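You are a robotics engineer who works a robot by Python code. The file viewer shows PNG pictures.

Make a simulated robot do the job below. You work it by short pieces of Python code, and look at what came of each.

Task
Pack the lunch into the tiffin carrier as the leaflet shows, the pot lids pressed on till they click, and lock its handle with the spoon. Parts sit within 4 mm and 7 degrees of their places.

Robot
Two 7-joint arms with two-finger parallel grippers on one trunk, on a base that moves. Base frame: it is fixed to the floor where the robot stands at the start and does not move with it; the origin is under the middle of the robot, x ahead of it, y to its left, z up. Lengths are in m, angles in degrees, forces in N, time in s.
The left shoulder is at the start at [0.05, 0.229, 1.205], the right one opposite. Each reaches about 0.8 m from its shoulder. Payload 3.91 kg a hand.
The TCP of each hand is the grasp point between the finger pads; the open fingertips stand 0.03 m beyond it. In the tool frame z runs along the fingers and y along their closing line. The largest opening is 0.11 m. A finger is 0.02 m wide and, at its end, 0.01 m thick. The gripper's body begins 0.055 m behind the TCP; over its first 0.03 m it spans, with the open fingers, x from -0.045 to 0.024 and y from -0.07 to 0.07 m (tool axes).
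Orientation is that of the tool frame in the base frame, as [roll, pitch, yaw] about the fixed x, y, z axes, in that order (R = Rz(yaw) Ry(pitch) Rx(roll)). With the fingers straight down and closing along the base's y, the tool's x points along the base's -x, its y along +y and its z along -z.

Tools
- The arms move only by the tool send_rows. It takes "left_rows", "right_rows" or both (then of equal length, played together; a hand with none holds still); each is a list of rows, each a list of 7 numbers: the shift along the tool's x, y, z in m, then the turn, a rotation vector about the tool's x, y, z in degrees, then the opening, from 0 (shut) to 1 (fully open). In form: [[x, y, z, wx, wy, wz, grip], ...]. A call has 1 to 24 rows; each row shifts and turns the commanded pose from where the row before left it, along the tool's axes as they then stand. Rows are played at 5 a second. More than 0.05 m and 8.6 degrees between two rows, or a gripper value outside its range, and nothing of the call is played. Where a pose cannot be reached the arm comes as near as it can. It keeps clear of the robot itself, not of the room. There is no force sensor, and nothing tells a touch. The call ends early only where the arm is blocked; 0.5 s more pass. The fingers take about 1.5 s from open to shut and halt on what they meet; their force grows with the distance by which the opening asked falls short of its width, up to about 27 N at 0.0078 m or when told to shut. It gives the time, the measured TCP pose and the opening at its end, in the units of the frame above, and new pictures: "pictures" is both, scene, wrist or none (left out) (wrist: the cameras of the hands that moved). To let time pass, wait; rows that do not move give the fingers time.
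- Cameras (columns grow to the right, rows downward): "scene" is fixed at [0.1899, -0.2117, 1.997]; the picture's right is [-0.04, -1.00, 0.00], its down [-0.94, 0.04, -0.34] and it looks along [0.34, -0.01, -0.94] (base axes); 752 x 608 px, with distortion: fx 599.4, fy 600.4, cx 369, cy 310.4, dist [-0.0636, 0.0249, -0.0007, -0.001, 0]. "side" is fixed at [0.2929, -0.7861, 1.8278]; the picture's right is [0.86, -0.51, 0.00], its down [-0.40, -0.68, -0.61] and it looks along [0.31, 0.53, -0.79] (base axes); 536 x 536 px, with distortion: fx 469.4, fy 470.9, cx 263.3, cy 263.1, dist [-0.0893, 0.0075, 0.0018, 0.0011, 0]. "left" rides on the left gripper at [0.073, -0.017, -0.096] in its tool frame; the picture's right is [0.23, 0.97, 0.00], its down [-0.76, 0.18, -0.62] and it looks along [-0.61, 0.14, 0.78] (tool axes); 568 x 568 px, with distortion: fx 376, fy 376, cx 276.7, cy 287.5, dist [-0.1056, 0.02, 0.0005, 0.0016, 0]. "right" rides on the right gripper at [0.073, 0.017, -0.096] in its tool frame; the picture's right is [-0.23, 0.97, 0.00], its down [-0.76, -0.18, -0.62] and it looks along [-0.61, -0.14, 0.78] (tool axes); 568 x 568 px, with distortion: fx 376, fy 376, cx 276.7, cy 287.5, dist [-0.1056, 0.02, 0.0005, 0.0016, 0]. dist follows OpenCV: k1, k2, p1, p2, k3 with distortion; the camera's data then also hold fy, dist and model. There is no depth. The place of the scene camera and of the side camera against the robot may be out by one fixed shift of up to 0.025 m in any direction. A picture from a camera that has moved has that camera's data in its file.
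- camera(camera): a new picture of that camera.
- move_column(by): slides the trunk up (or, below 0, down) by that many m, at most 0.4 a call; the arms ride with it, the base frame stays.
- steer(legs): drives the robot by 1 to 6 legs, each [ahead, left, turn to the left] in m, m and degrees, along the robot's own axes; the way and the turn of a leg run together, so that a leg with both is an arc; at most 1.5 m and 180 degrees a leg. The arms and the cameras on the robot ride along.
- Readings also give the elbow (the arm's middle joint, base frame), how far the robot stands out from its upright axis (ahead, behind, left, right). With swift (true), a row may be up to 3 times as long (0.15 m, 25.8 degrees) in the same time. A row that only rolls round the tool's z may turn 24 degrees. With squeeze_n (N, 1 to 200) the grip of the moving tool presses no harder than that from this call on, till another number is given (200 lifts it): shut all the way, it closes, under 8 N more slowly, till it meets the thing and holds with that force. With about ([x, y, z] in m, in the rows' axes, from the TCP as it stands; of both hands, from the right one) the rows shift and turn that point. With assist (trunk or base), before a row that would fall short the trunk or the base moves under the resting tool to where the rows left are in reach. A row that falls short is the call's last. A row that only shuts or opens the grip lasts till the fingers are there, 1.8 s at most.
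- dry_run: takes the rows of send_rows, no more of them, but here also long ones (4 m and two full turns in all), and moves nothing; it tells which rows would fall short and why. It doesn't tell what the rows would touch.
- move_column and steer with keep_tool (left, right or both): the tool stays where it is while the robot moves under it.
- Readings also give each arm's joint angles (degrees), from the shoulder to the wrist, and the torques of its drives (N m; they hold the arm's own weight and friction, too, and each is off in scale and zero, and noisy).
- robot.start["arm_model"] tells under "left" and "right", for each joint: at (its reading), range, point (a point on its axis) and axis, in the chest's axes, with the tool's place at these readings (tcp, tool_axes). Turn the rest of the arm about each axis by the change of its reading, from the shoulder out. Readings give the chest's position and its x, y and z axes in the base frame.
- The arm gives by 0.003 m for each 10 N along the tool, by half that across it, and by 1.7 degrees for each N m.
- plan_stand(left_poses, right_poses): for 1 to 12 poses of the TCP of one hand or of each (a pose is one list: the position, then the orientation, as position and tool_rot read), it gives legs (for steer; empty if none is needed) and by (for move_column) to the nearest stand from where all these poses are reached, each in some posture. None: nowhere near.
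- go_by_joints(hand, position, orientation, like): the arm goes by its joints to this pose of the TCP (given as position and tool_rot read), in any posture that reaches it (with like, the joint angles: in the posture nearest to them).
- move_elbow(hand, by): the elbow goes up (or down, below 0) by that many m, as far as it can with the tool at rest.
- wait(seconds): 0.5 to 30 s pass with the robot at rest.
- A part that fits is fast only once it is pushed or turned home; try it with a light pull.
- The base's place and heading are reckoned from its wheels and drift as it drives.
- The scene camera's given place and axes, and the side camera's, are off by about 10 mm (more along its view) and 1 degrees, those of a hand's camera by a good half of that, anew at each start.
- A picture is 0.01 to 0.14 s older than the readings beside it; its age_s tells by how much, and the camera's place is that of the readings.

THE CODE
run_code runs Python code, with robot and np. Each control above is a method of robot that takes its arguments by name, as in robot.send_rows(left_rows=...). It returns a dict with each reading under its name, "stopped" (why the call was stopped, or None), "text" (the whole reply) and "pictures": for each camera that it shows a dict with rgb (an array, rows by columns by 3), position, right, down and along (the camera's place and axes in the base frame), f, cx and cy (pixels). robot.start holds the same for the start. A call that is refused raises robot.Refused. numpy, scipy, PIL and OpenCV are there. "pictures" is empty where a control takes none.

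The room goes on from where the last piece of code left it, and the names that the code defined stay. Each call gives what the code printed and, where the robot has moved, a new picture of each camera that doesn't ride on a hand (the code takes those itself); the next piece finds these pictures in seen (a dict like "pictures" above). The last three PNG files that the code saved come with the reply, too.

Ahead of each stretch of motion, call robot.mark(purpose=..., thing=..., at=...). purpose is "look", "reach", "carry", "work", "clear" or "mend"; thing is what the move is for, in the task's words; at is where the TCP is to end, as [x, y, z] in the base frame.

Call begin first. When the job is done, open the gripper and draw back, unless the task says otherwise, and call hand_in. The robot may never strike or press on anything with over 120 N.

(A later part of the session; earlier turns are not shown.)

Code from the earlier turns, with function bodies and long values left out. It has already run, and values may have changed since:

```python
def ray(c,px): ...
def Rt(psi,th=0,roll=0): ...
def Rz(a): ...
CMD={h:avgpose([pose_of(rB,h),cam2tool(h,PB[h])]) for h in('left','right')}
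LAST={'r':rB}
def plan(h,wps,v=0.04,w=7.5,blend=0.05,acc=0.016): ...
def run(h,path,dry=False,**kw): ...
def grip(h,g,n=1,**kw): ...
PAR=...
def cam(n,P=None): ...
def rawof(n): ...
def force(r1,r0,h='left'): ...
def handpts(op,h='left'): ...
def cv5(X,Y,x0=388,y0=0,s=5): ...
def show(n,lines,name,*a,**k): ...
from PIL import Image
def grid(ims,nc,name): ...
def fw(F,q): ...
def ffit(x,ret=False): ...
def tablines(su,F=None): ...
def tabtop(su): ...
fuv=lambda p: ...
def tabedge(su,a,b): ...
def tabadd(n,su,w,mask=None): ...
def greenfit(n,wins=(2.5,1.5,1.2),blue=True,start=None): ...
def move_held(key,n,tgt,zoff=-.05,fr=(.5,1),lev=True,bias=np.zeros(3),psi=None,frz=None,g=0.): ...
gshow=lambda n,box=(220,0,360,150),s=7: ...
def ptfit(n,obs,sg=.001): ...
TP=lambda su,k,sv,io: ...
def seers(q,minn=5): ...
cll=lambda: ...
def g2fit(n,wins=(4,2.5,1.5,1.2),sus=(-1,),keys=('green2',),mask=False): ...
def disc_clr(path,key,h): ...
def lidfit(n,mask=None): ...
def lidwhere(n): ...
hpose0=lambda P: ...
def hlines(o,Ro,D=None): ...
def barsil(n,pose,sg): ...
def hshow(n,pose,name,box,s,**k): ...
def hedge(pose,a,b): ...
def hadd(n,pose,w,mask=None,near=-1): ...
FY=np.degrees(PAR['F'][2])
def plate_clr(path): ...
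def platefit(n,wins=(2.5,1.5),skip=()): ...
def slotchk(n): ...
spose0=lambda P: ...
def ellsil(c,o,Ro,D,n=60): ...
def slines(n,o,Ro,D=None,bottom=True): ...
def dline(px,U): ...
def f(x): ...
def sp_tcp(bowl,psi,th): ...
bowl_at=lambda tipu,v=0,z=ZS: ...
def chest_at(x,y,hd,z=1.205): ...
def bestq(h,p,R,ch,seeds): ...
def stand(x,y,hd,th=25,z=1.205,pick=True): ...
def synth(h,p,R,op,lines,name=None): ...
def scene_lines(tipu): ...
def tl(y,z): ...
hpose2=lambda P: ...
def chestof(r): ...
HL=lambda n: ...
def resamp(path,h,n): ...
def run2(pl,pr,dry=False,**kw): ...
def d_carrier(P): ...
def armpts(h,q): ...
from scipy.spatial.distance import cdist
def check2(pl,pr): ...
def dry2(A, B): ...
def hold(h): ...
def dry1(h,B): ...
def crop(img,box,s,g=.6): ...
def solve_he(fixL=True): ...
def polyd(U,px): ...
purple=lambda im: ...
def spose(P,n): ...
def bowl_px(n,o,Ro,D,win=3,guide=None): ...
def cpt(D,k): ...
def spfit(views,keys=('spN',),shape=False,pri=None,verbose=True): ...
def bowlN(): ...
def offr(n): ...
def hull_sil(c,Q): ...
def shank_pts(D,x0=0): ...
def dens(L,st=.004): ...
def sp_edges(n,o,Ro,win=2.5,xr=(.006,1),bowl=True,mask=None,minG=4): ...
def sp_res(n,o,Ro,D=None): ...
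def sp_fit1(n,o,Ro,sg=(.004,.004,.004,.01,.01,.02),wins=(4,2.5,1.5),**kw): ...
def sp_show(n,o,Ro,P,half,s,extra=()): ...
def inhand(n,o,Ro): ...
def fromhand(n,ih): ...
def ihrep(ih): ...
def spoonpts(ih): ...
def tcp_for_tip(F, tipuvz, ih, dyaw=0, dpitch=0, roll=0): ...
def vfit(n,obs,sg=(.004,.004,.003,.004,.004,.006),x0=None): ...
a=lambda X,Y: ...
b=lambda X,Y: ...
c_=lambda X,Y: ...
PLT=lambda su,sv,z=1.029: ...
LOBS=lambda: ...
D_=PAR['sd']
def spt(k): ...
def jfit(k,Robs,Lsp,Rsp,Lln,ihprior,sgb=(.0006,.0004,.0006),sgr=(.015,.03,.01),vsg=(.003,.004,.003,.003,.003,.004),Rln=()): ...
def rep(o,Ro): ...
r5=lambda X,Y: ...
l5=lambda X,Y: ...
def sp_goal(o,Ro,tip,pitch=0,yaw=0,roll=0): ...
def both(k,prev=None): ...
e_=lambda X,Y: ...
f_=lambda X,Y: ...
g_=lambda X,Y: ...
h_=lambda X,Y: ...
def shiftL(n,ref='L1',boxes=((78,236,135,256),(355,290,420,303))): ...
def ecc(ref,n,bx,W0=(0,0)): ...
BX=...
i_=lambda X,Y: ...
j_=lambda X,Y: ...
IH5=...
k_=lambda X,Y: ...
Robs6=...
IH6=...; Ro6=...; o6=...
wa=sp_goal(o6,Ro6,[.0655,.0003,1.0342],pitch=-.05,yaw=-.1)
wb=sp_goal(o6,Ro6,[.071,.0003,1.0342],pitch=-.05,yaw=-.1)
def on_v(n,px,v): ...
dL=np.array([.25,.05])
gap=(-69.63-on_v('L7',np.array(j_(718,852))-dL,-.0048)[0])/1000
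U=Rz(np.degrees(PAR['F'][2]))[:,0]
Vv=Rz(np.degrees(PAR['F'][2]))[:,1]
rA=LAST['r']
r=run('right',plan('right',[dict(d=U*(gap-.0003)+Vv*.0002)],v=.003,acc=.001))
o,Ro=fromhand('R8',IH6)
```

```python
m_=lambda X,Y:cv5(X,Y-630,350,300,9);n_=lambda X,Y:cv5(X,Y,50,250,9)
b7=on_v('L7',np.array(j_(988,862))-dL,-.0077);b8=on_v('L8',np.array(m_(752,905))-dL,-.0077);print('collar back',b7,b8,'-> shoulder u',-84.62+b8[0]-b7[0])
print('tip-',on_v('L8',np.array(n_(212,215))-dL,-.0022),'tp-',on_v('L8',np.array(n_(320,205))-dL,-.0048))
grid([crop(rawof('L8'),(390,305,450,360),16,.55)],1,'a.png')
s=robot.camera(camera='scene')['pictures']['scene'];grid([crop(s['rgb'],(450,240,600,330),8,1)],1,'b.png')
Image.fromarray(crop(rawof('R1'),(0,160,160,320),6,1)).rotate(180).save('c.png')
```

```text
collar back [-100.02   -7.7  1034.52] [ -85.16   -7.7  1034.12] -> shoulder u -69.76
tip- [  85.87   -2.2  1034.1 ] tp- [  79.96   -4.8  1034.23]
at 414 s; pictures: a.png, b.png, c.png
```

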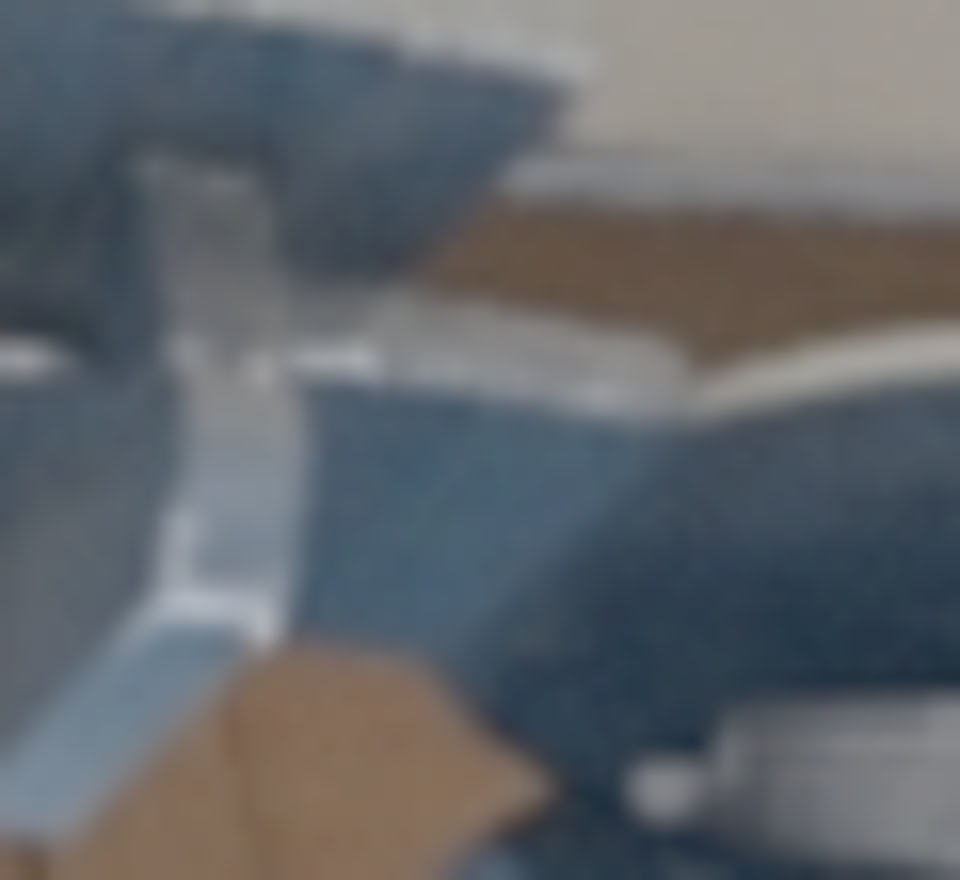

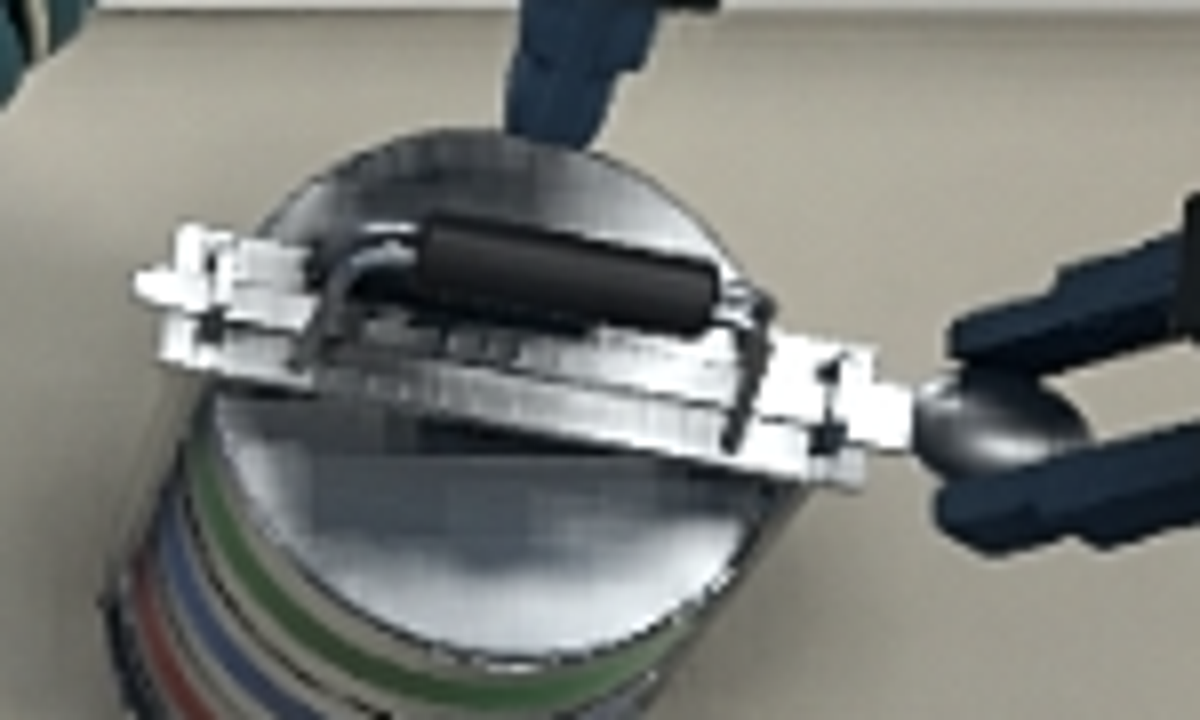

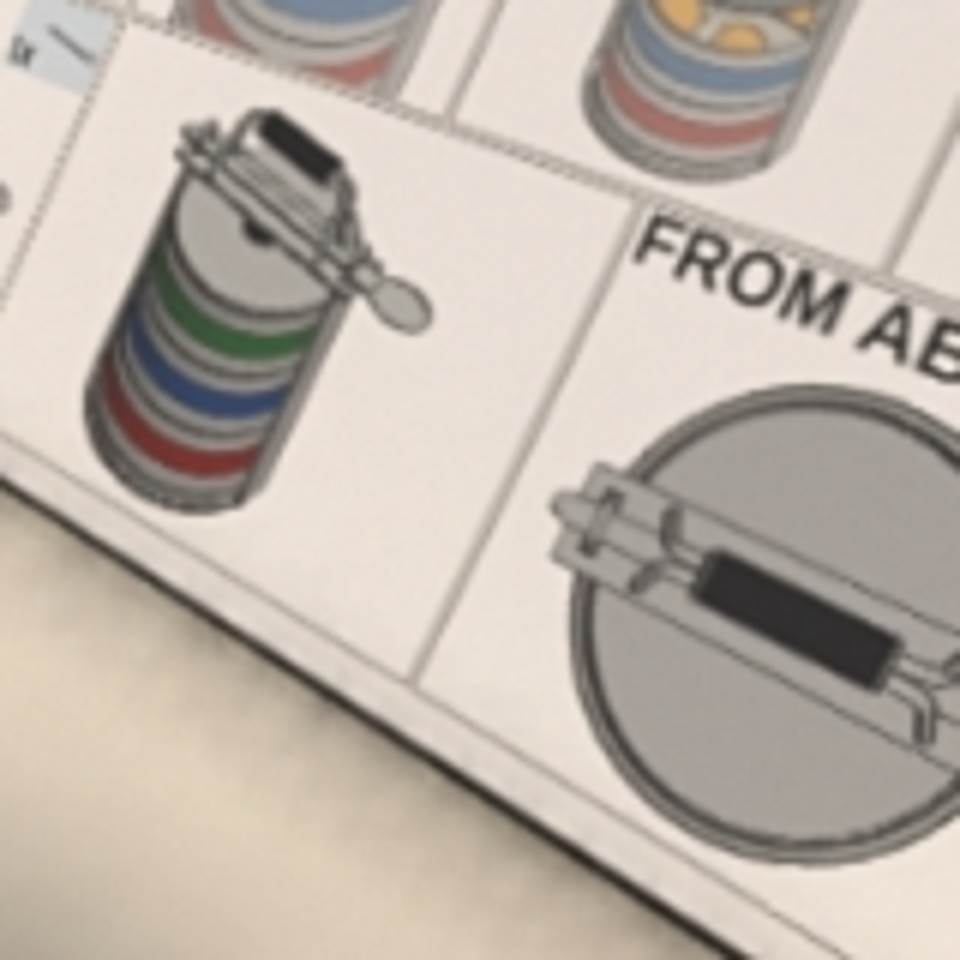

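```python
p_,R_=CMD['right'];backR=np.array([.40,-.66,1.19])
robot.mark(purpose='clear',thing='spoon',at=[float(x) for x in backR])
r=grip('right',.056)
both('9','8')
print(' '.join(f"{k}{ecc('L8','L9',b)}" for k,b in dict(tray=BX['tray'],lplate=BX['lplate'],lid=BX['lid'],tip=(70,266,98,290)).items()))
grid([crop(rawof('L9'),(50,250,180,320),9,.55),crop(rawof('L9'),(370,295,500,365),9,.7)],1,'a.png');Image.fromarray(crop(rawof('R9'),(180,160,420,380),5,.8)).save('b.png')
```

```text
t=414.8 read-cmd [ 0.18 -0.44 -0.03  0.01 -0.03 -0.16] open 0.0563 q [101.6, 42.9, -104.4, 82.7, -49.9, 70.7, 111.7] chestz 1.1964 ["right joints allow a turn about the tool's z of: [80.0, -290.0]"]
R9 cam-cmd [-0.12 -0.3  -1.84 -0.   -0.02 -0.16]
L9 cam-cmd [ 1.56 -1.39  0.44 -0.04  0.16 -0.26]
tray[ 0.08 -0.1 ] lplate[ 0.02 -0.14] lid[-0.06 -0.12] tip[ 0.61 -0.9 ]
at 415 s; pictures: scene, side, a.png, b.png
```

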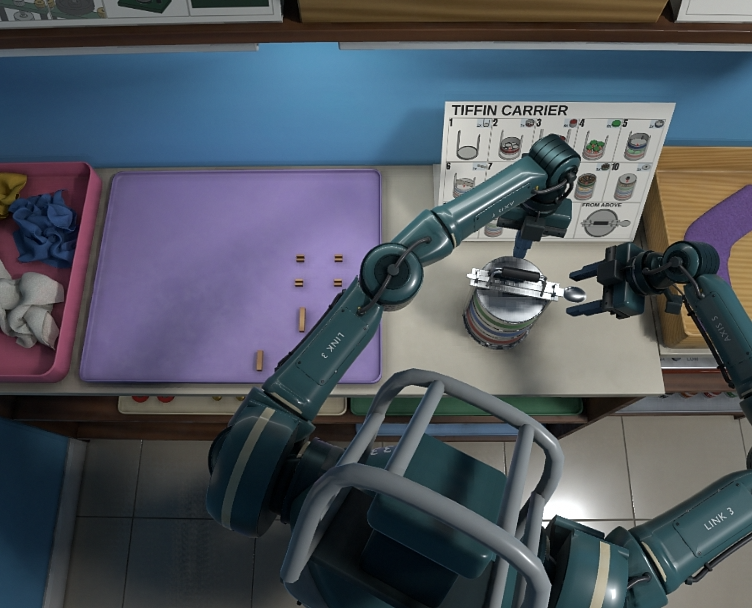

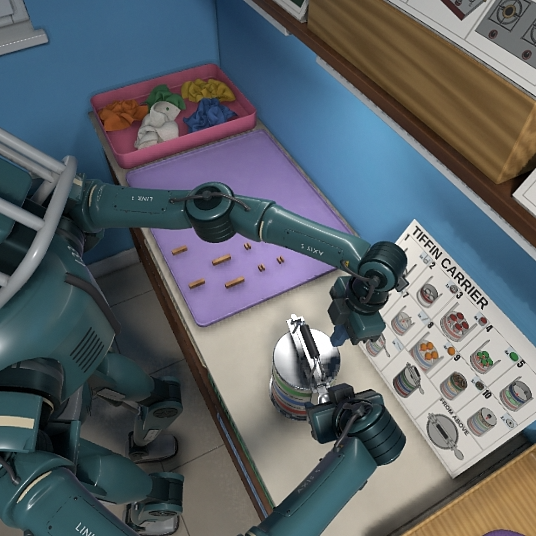

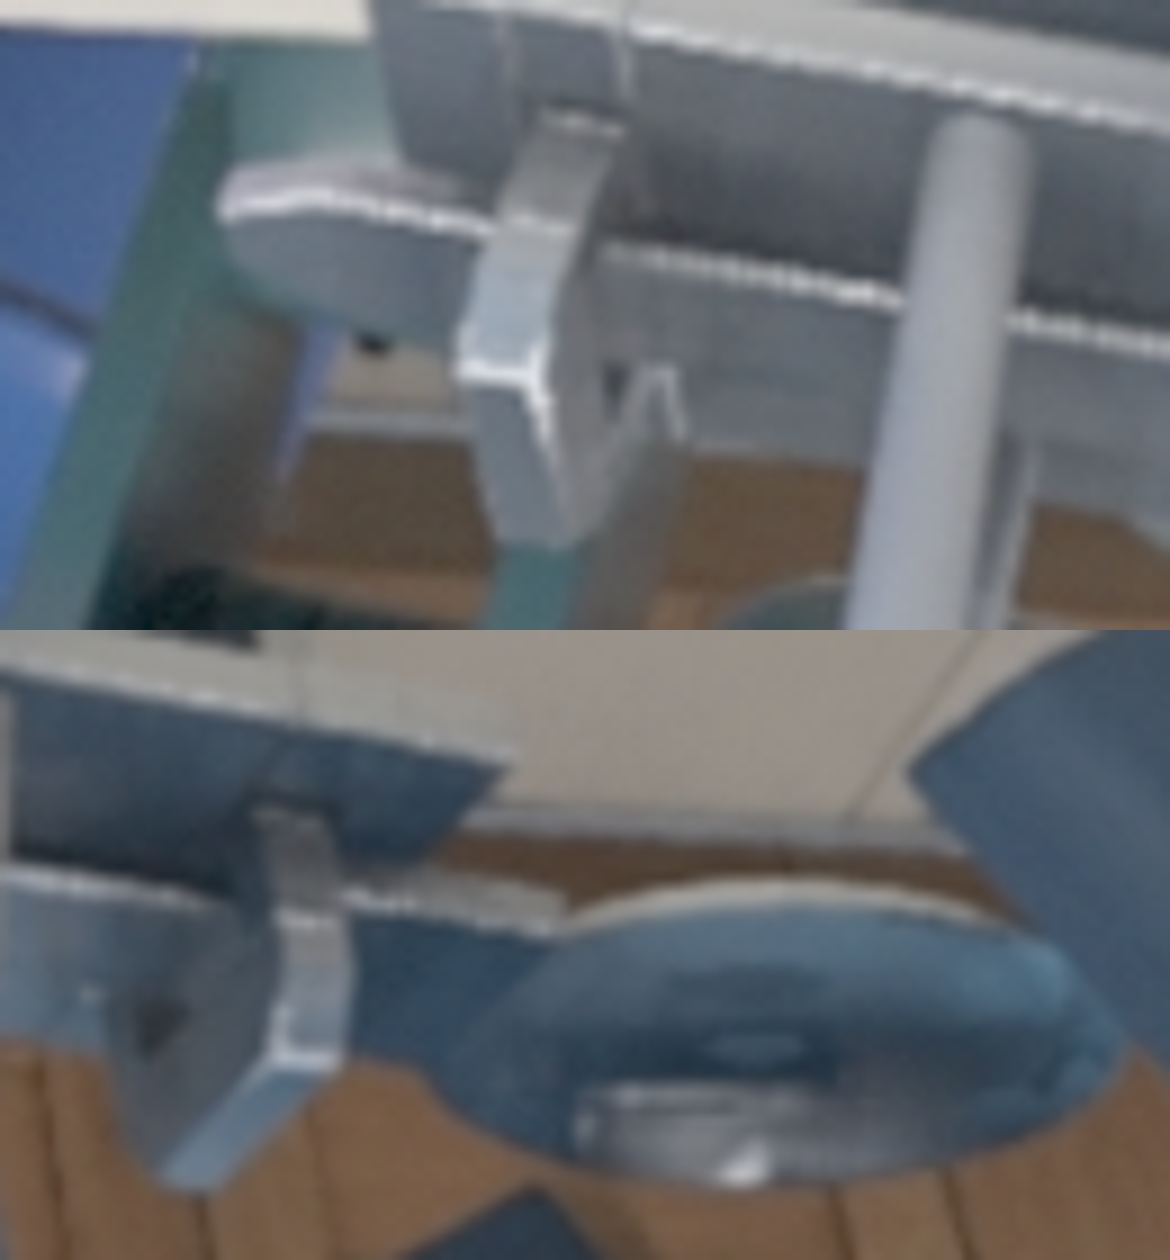

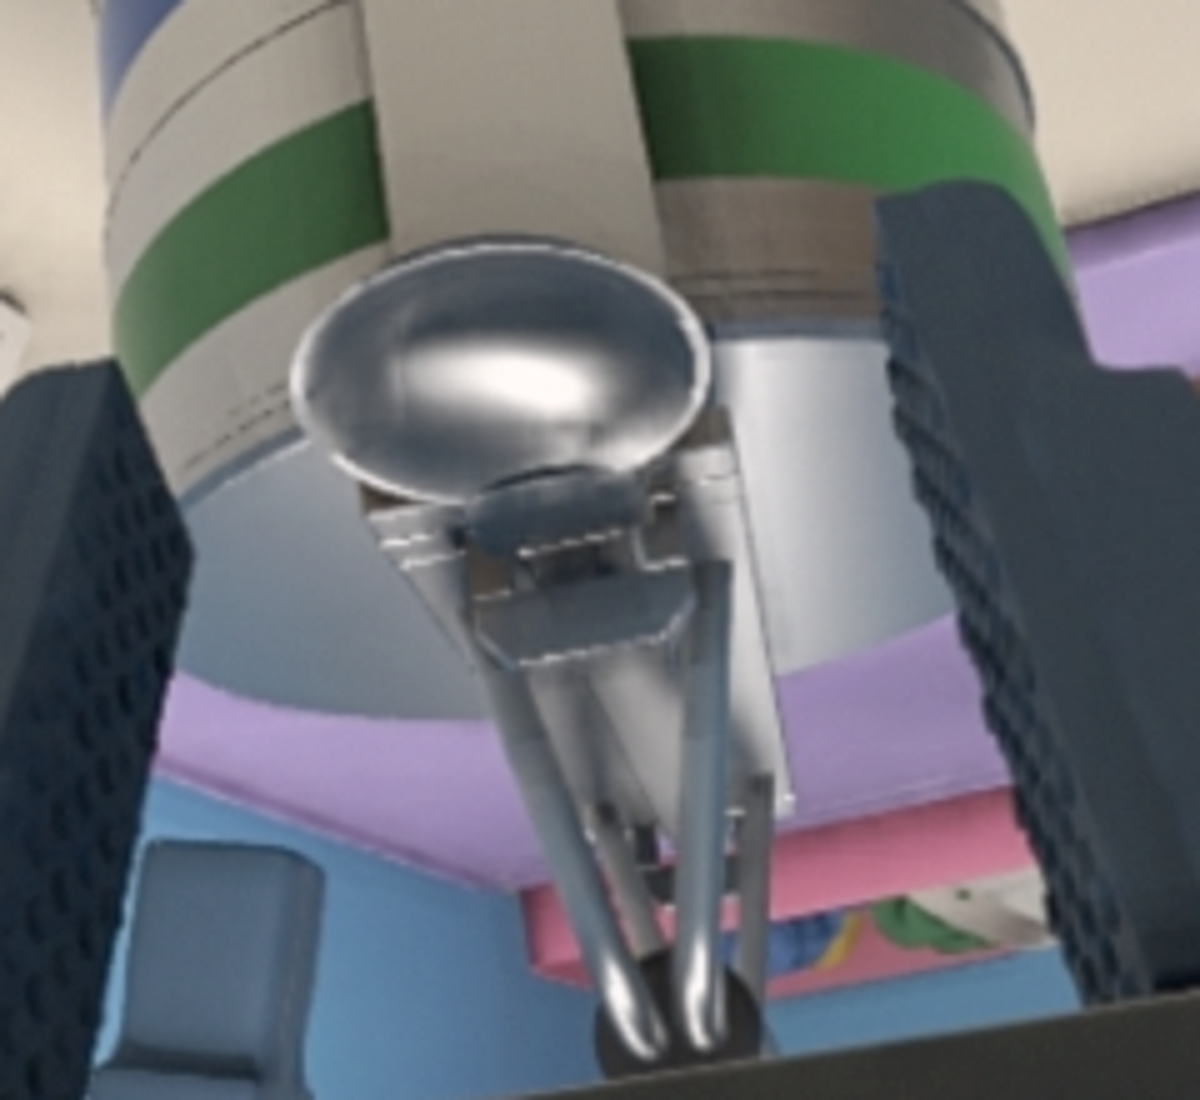

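```python
p_,R_=CMD['right'];backR=np.array([.40,-.68,1.18]);backL=np.array([.52,-.20,1.18])
pr=plan('right',[dict(p=p_-R_[:,2]*.06,g=.062,b=.03),dict(p=backR,th=15,g=.11)],v=.035,w=7,acc=.012)
pl=plan('left',[dict(p=CMD['left'][0]+[0,.03,.085],th=8,g=.025,b=.05),dict(p=backL,psi=FY+262,th=0,g=.11)],v=.04,w=7,acc=.014)
print(len(pl),len(pr));check2(pl,pr)
bowlP=np.array([[x,y,0] for x in np.linspace(-.054,0,10) for y in(-.015,0,.015)])@Ro.T+o
n=max(len(pl),len(pr));B=resamp(pr,'right',n)
print([round(1000*cdist(bowlP,np.vstack(handpts(k[6],'right'))@Rt(*k[3:6]).T+k[:3]).min()) for k in B])
run2(pl,pr,dry=True)
```

```text
11 8
rows 11 err 0.0 minmargin [ 42.  14.  47.  22.  96.  14. 101.] end [ 128.   54. -100.  122.  -60.   97.   69.]
rows 11 err 0.0 minmargin [ 45.  66.  40.  44. 106.  20.  53.] end [ 125.   62. -107.  100.  -58.   95.  119.]
0 [ 0.537 -0.604  1.065] [-104.   33.] [ 102.   43. -104.   82.  -50.   71.  111.] car L/R/Rarm [ 22.  20. 123.] arm-arm 192 Rhand-Larm 142 elb [ 0.22 -0.76  1.25]
3 [ 0.517 -0.635  1.112] [-104.   31.] [ 107.   47. -104.   82.  -49.   79.  111.] car L/R/Rarm [ 44.  71. 175.] arm-arm 278 Rhand-Larm 229 elb [ 0.2  -0.76  1.27]
6 [ 0.455 -0.659  1.149] [-104.   23.] [ 117.   55. -105.   92.  -54.   87.  116.] car L/R/Rarm [ 94. 124. 229.] arm-arm 395 Rhand-Larm 347 elb [ 0.14 -0.77  1.29]
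9 [ 0.407 -0.677  1.176] [-104.   16.] [ 124.   61. -106.   99.  -58.   94.  119.] car L/R/Rarm [179. 168. 275.] arm-arm 458 Rhand-Larm 452 elb [ 0.11 -0.78  1.29]
10 [ 0.4  -0.68  1.18] [-104.   15.] [ 125.   62. -107.  100.  -58.   95.  119.] car L/R/Rarm [190. 175. 282.] arm-arm 458 Rhand-Larm 468 elb [ 0.1  -0.78  1.29]
[11, 17, 32, 53, 70, 87, 102, 119, 133, 144, 151]
every row is in reach
at 415 s; pictures: scene, side
```

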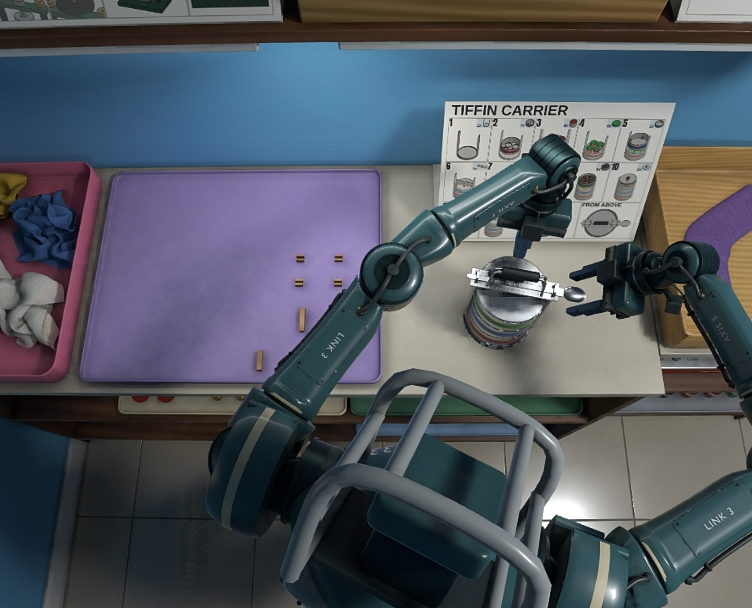

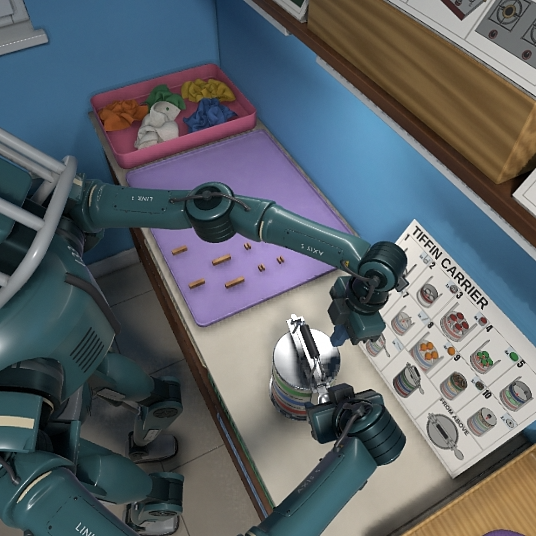

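```python
robot.mark(purpose='clear',thing='spoon',at=[float(x) for x in backR])
r=run2(pl,pr)
s=robot.camera(camera='scene')['pictures']['scene'];d=robot.camera(camera='side')['pictures']['side'];rc=robot.camera(camera='right')['pictures']['right']
grid([crop(s['rgb'],(430,200,640,370),6,1)],1,'a.png');grid([crop(d['rgb'],(245,295,385,435),8,1)],1,'b.png');Image.fromarray(rc['rgb']).resize((1136,1136),Image.BICUBIC).rotate(180).save('c.png')
```

```text
left t=417.5 read-cmd [ 1.7  -1.1  -0.6  -0.41  0.05 -0.29] open 0.1097 q [118.1, 54.8, -87.7, 121.1, -62.6, 102.3, 71.5] chestz 1.2029
right t=417.5 read-cmd [ 0.5   1.2   1.1   0.07 -0.15 -0.27] open 0.11 q [123.7, 62.2, -103.8, 99.7, -58.5, 96.4, 120.3] chestz 1.2029
["left joints allow a turn about the tool's z of: [250.0, -120.0]", "right joints allow a turn about the tool's z of: [50.0, -300.0]"]
at 417 s; pictures: scene, side, a.png, b.png, c.png
```

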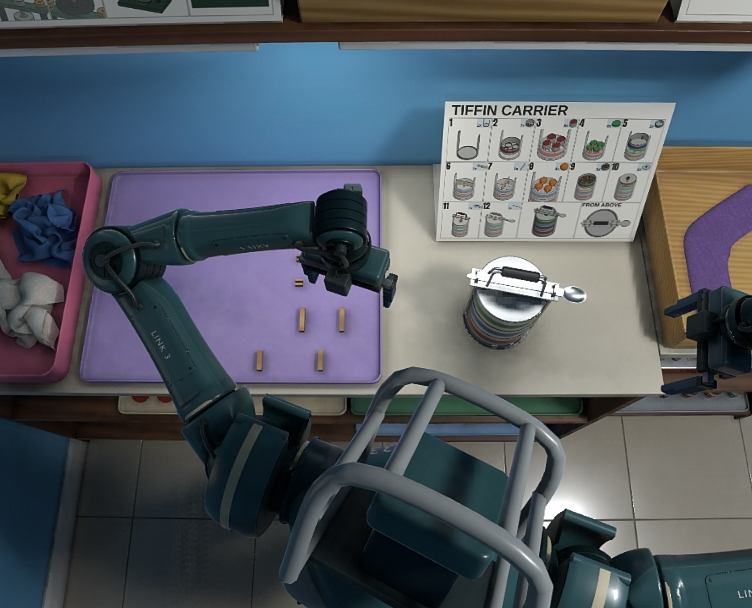

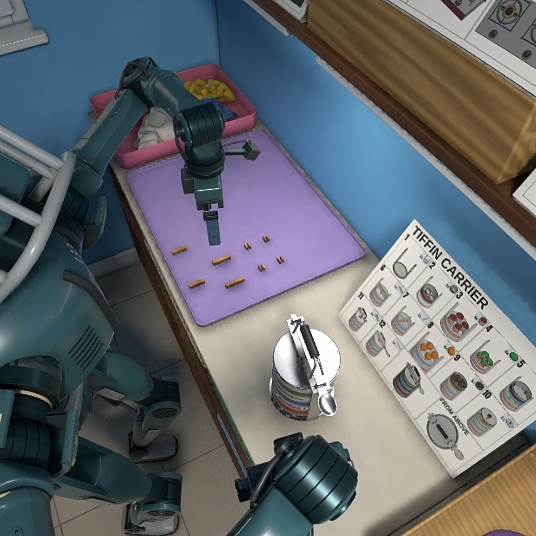

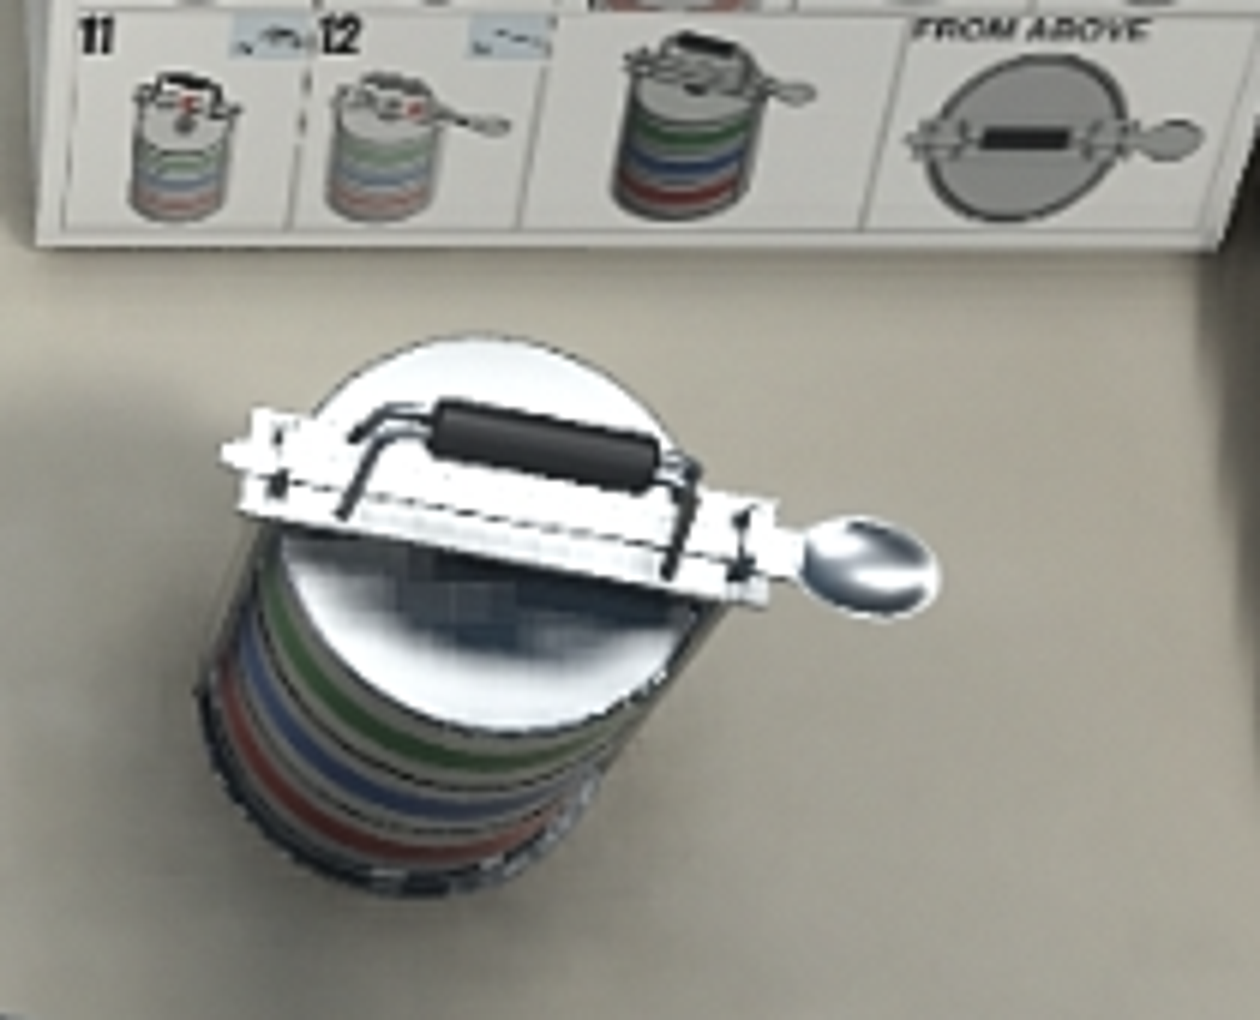

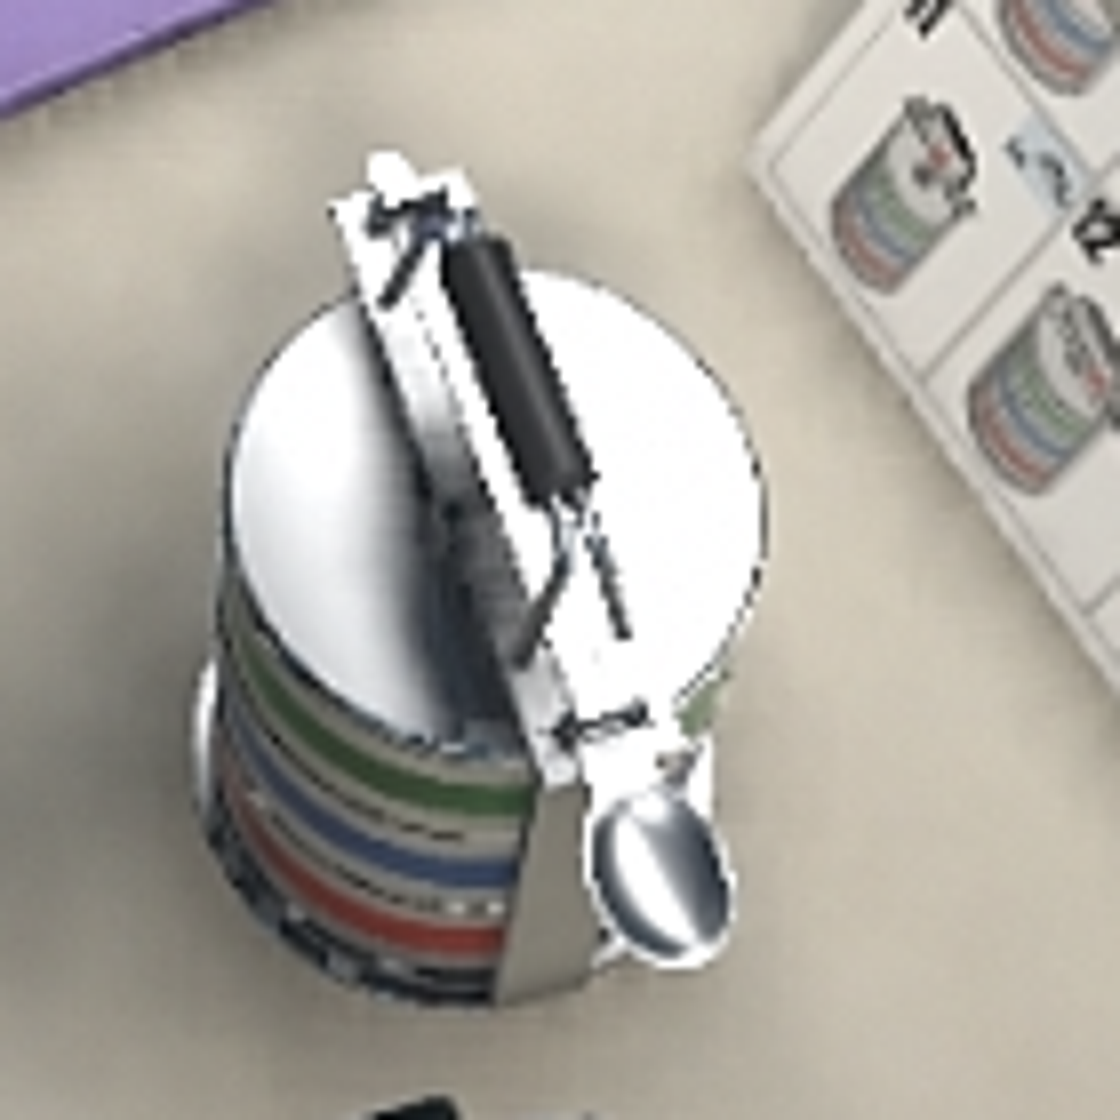

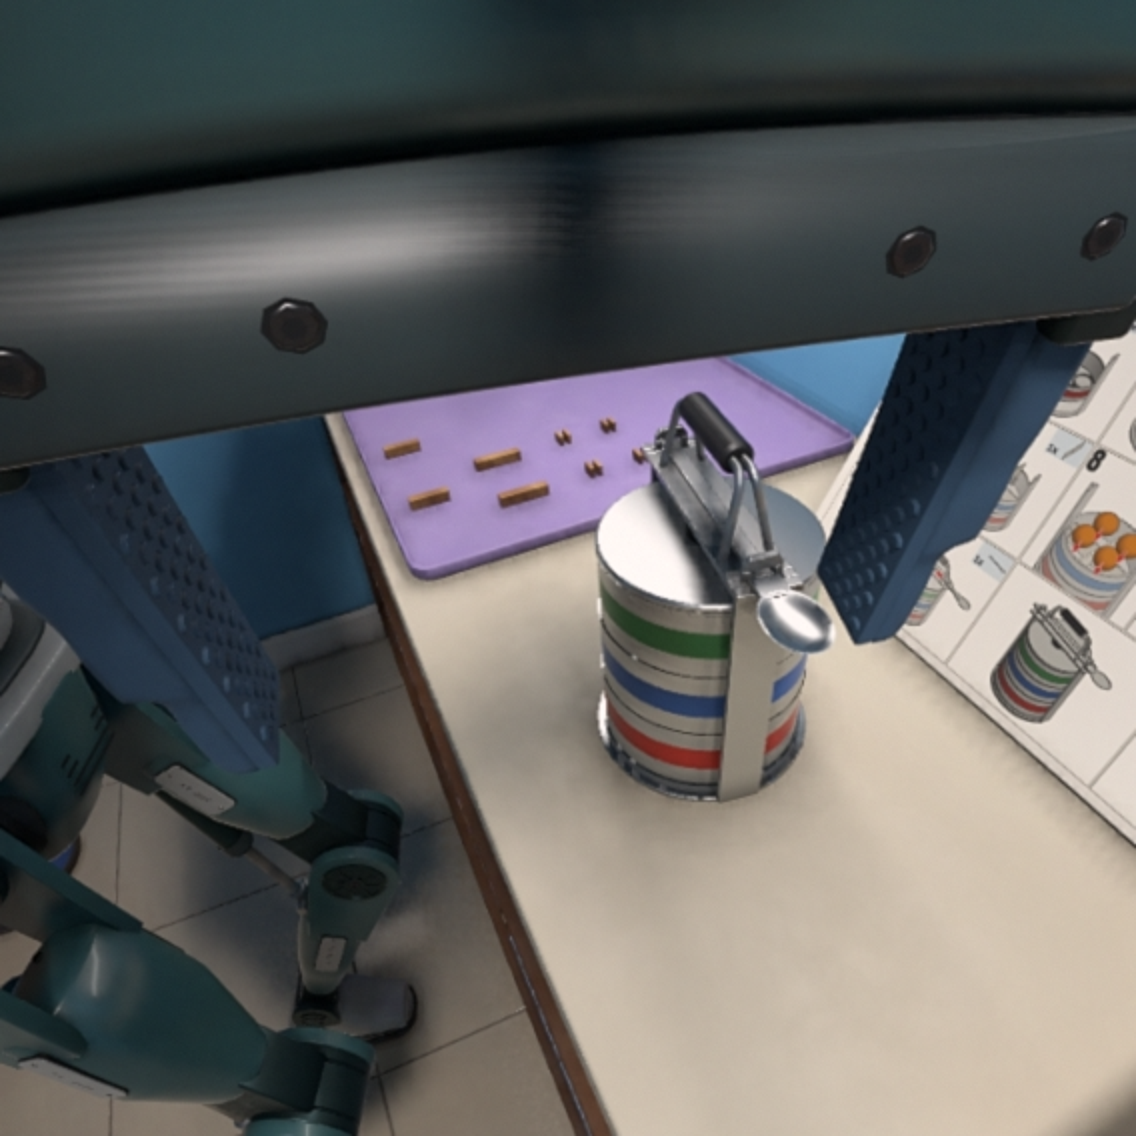

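Request:
hand_in()

```text
Handed in.
```

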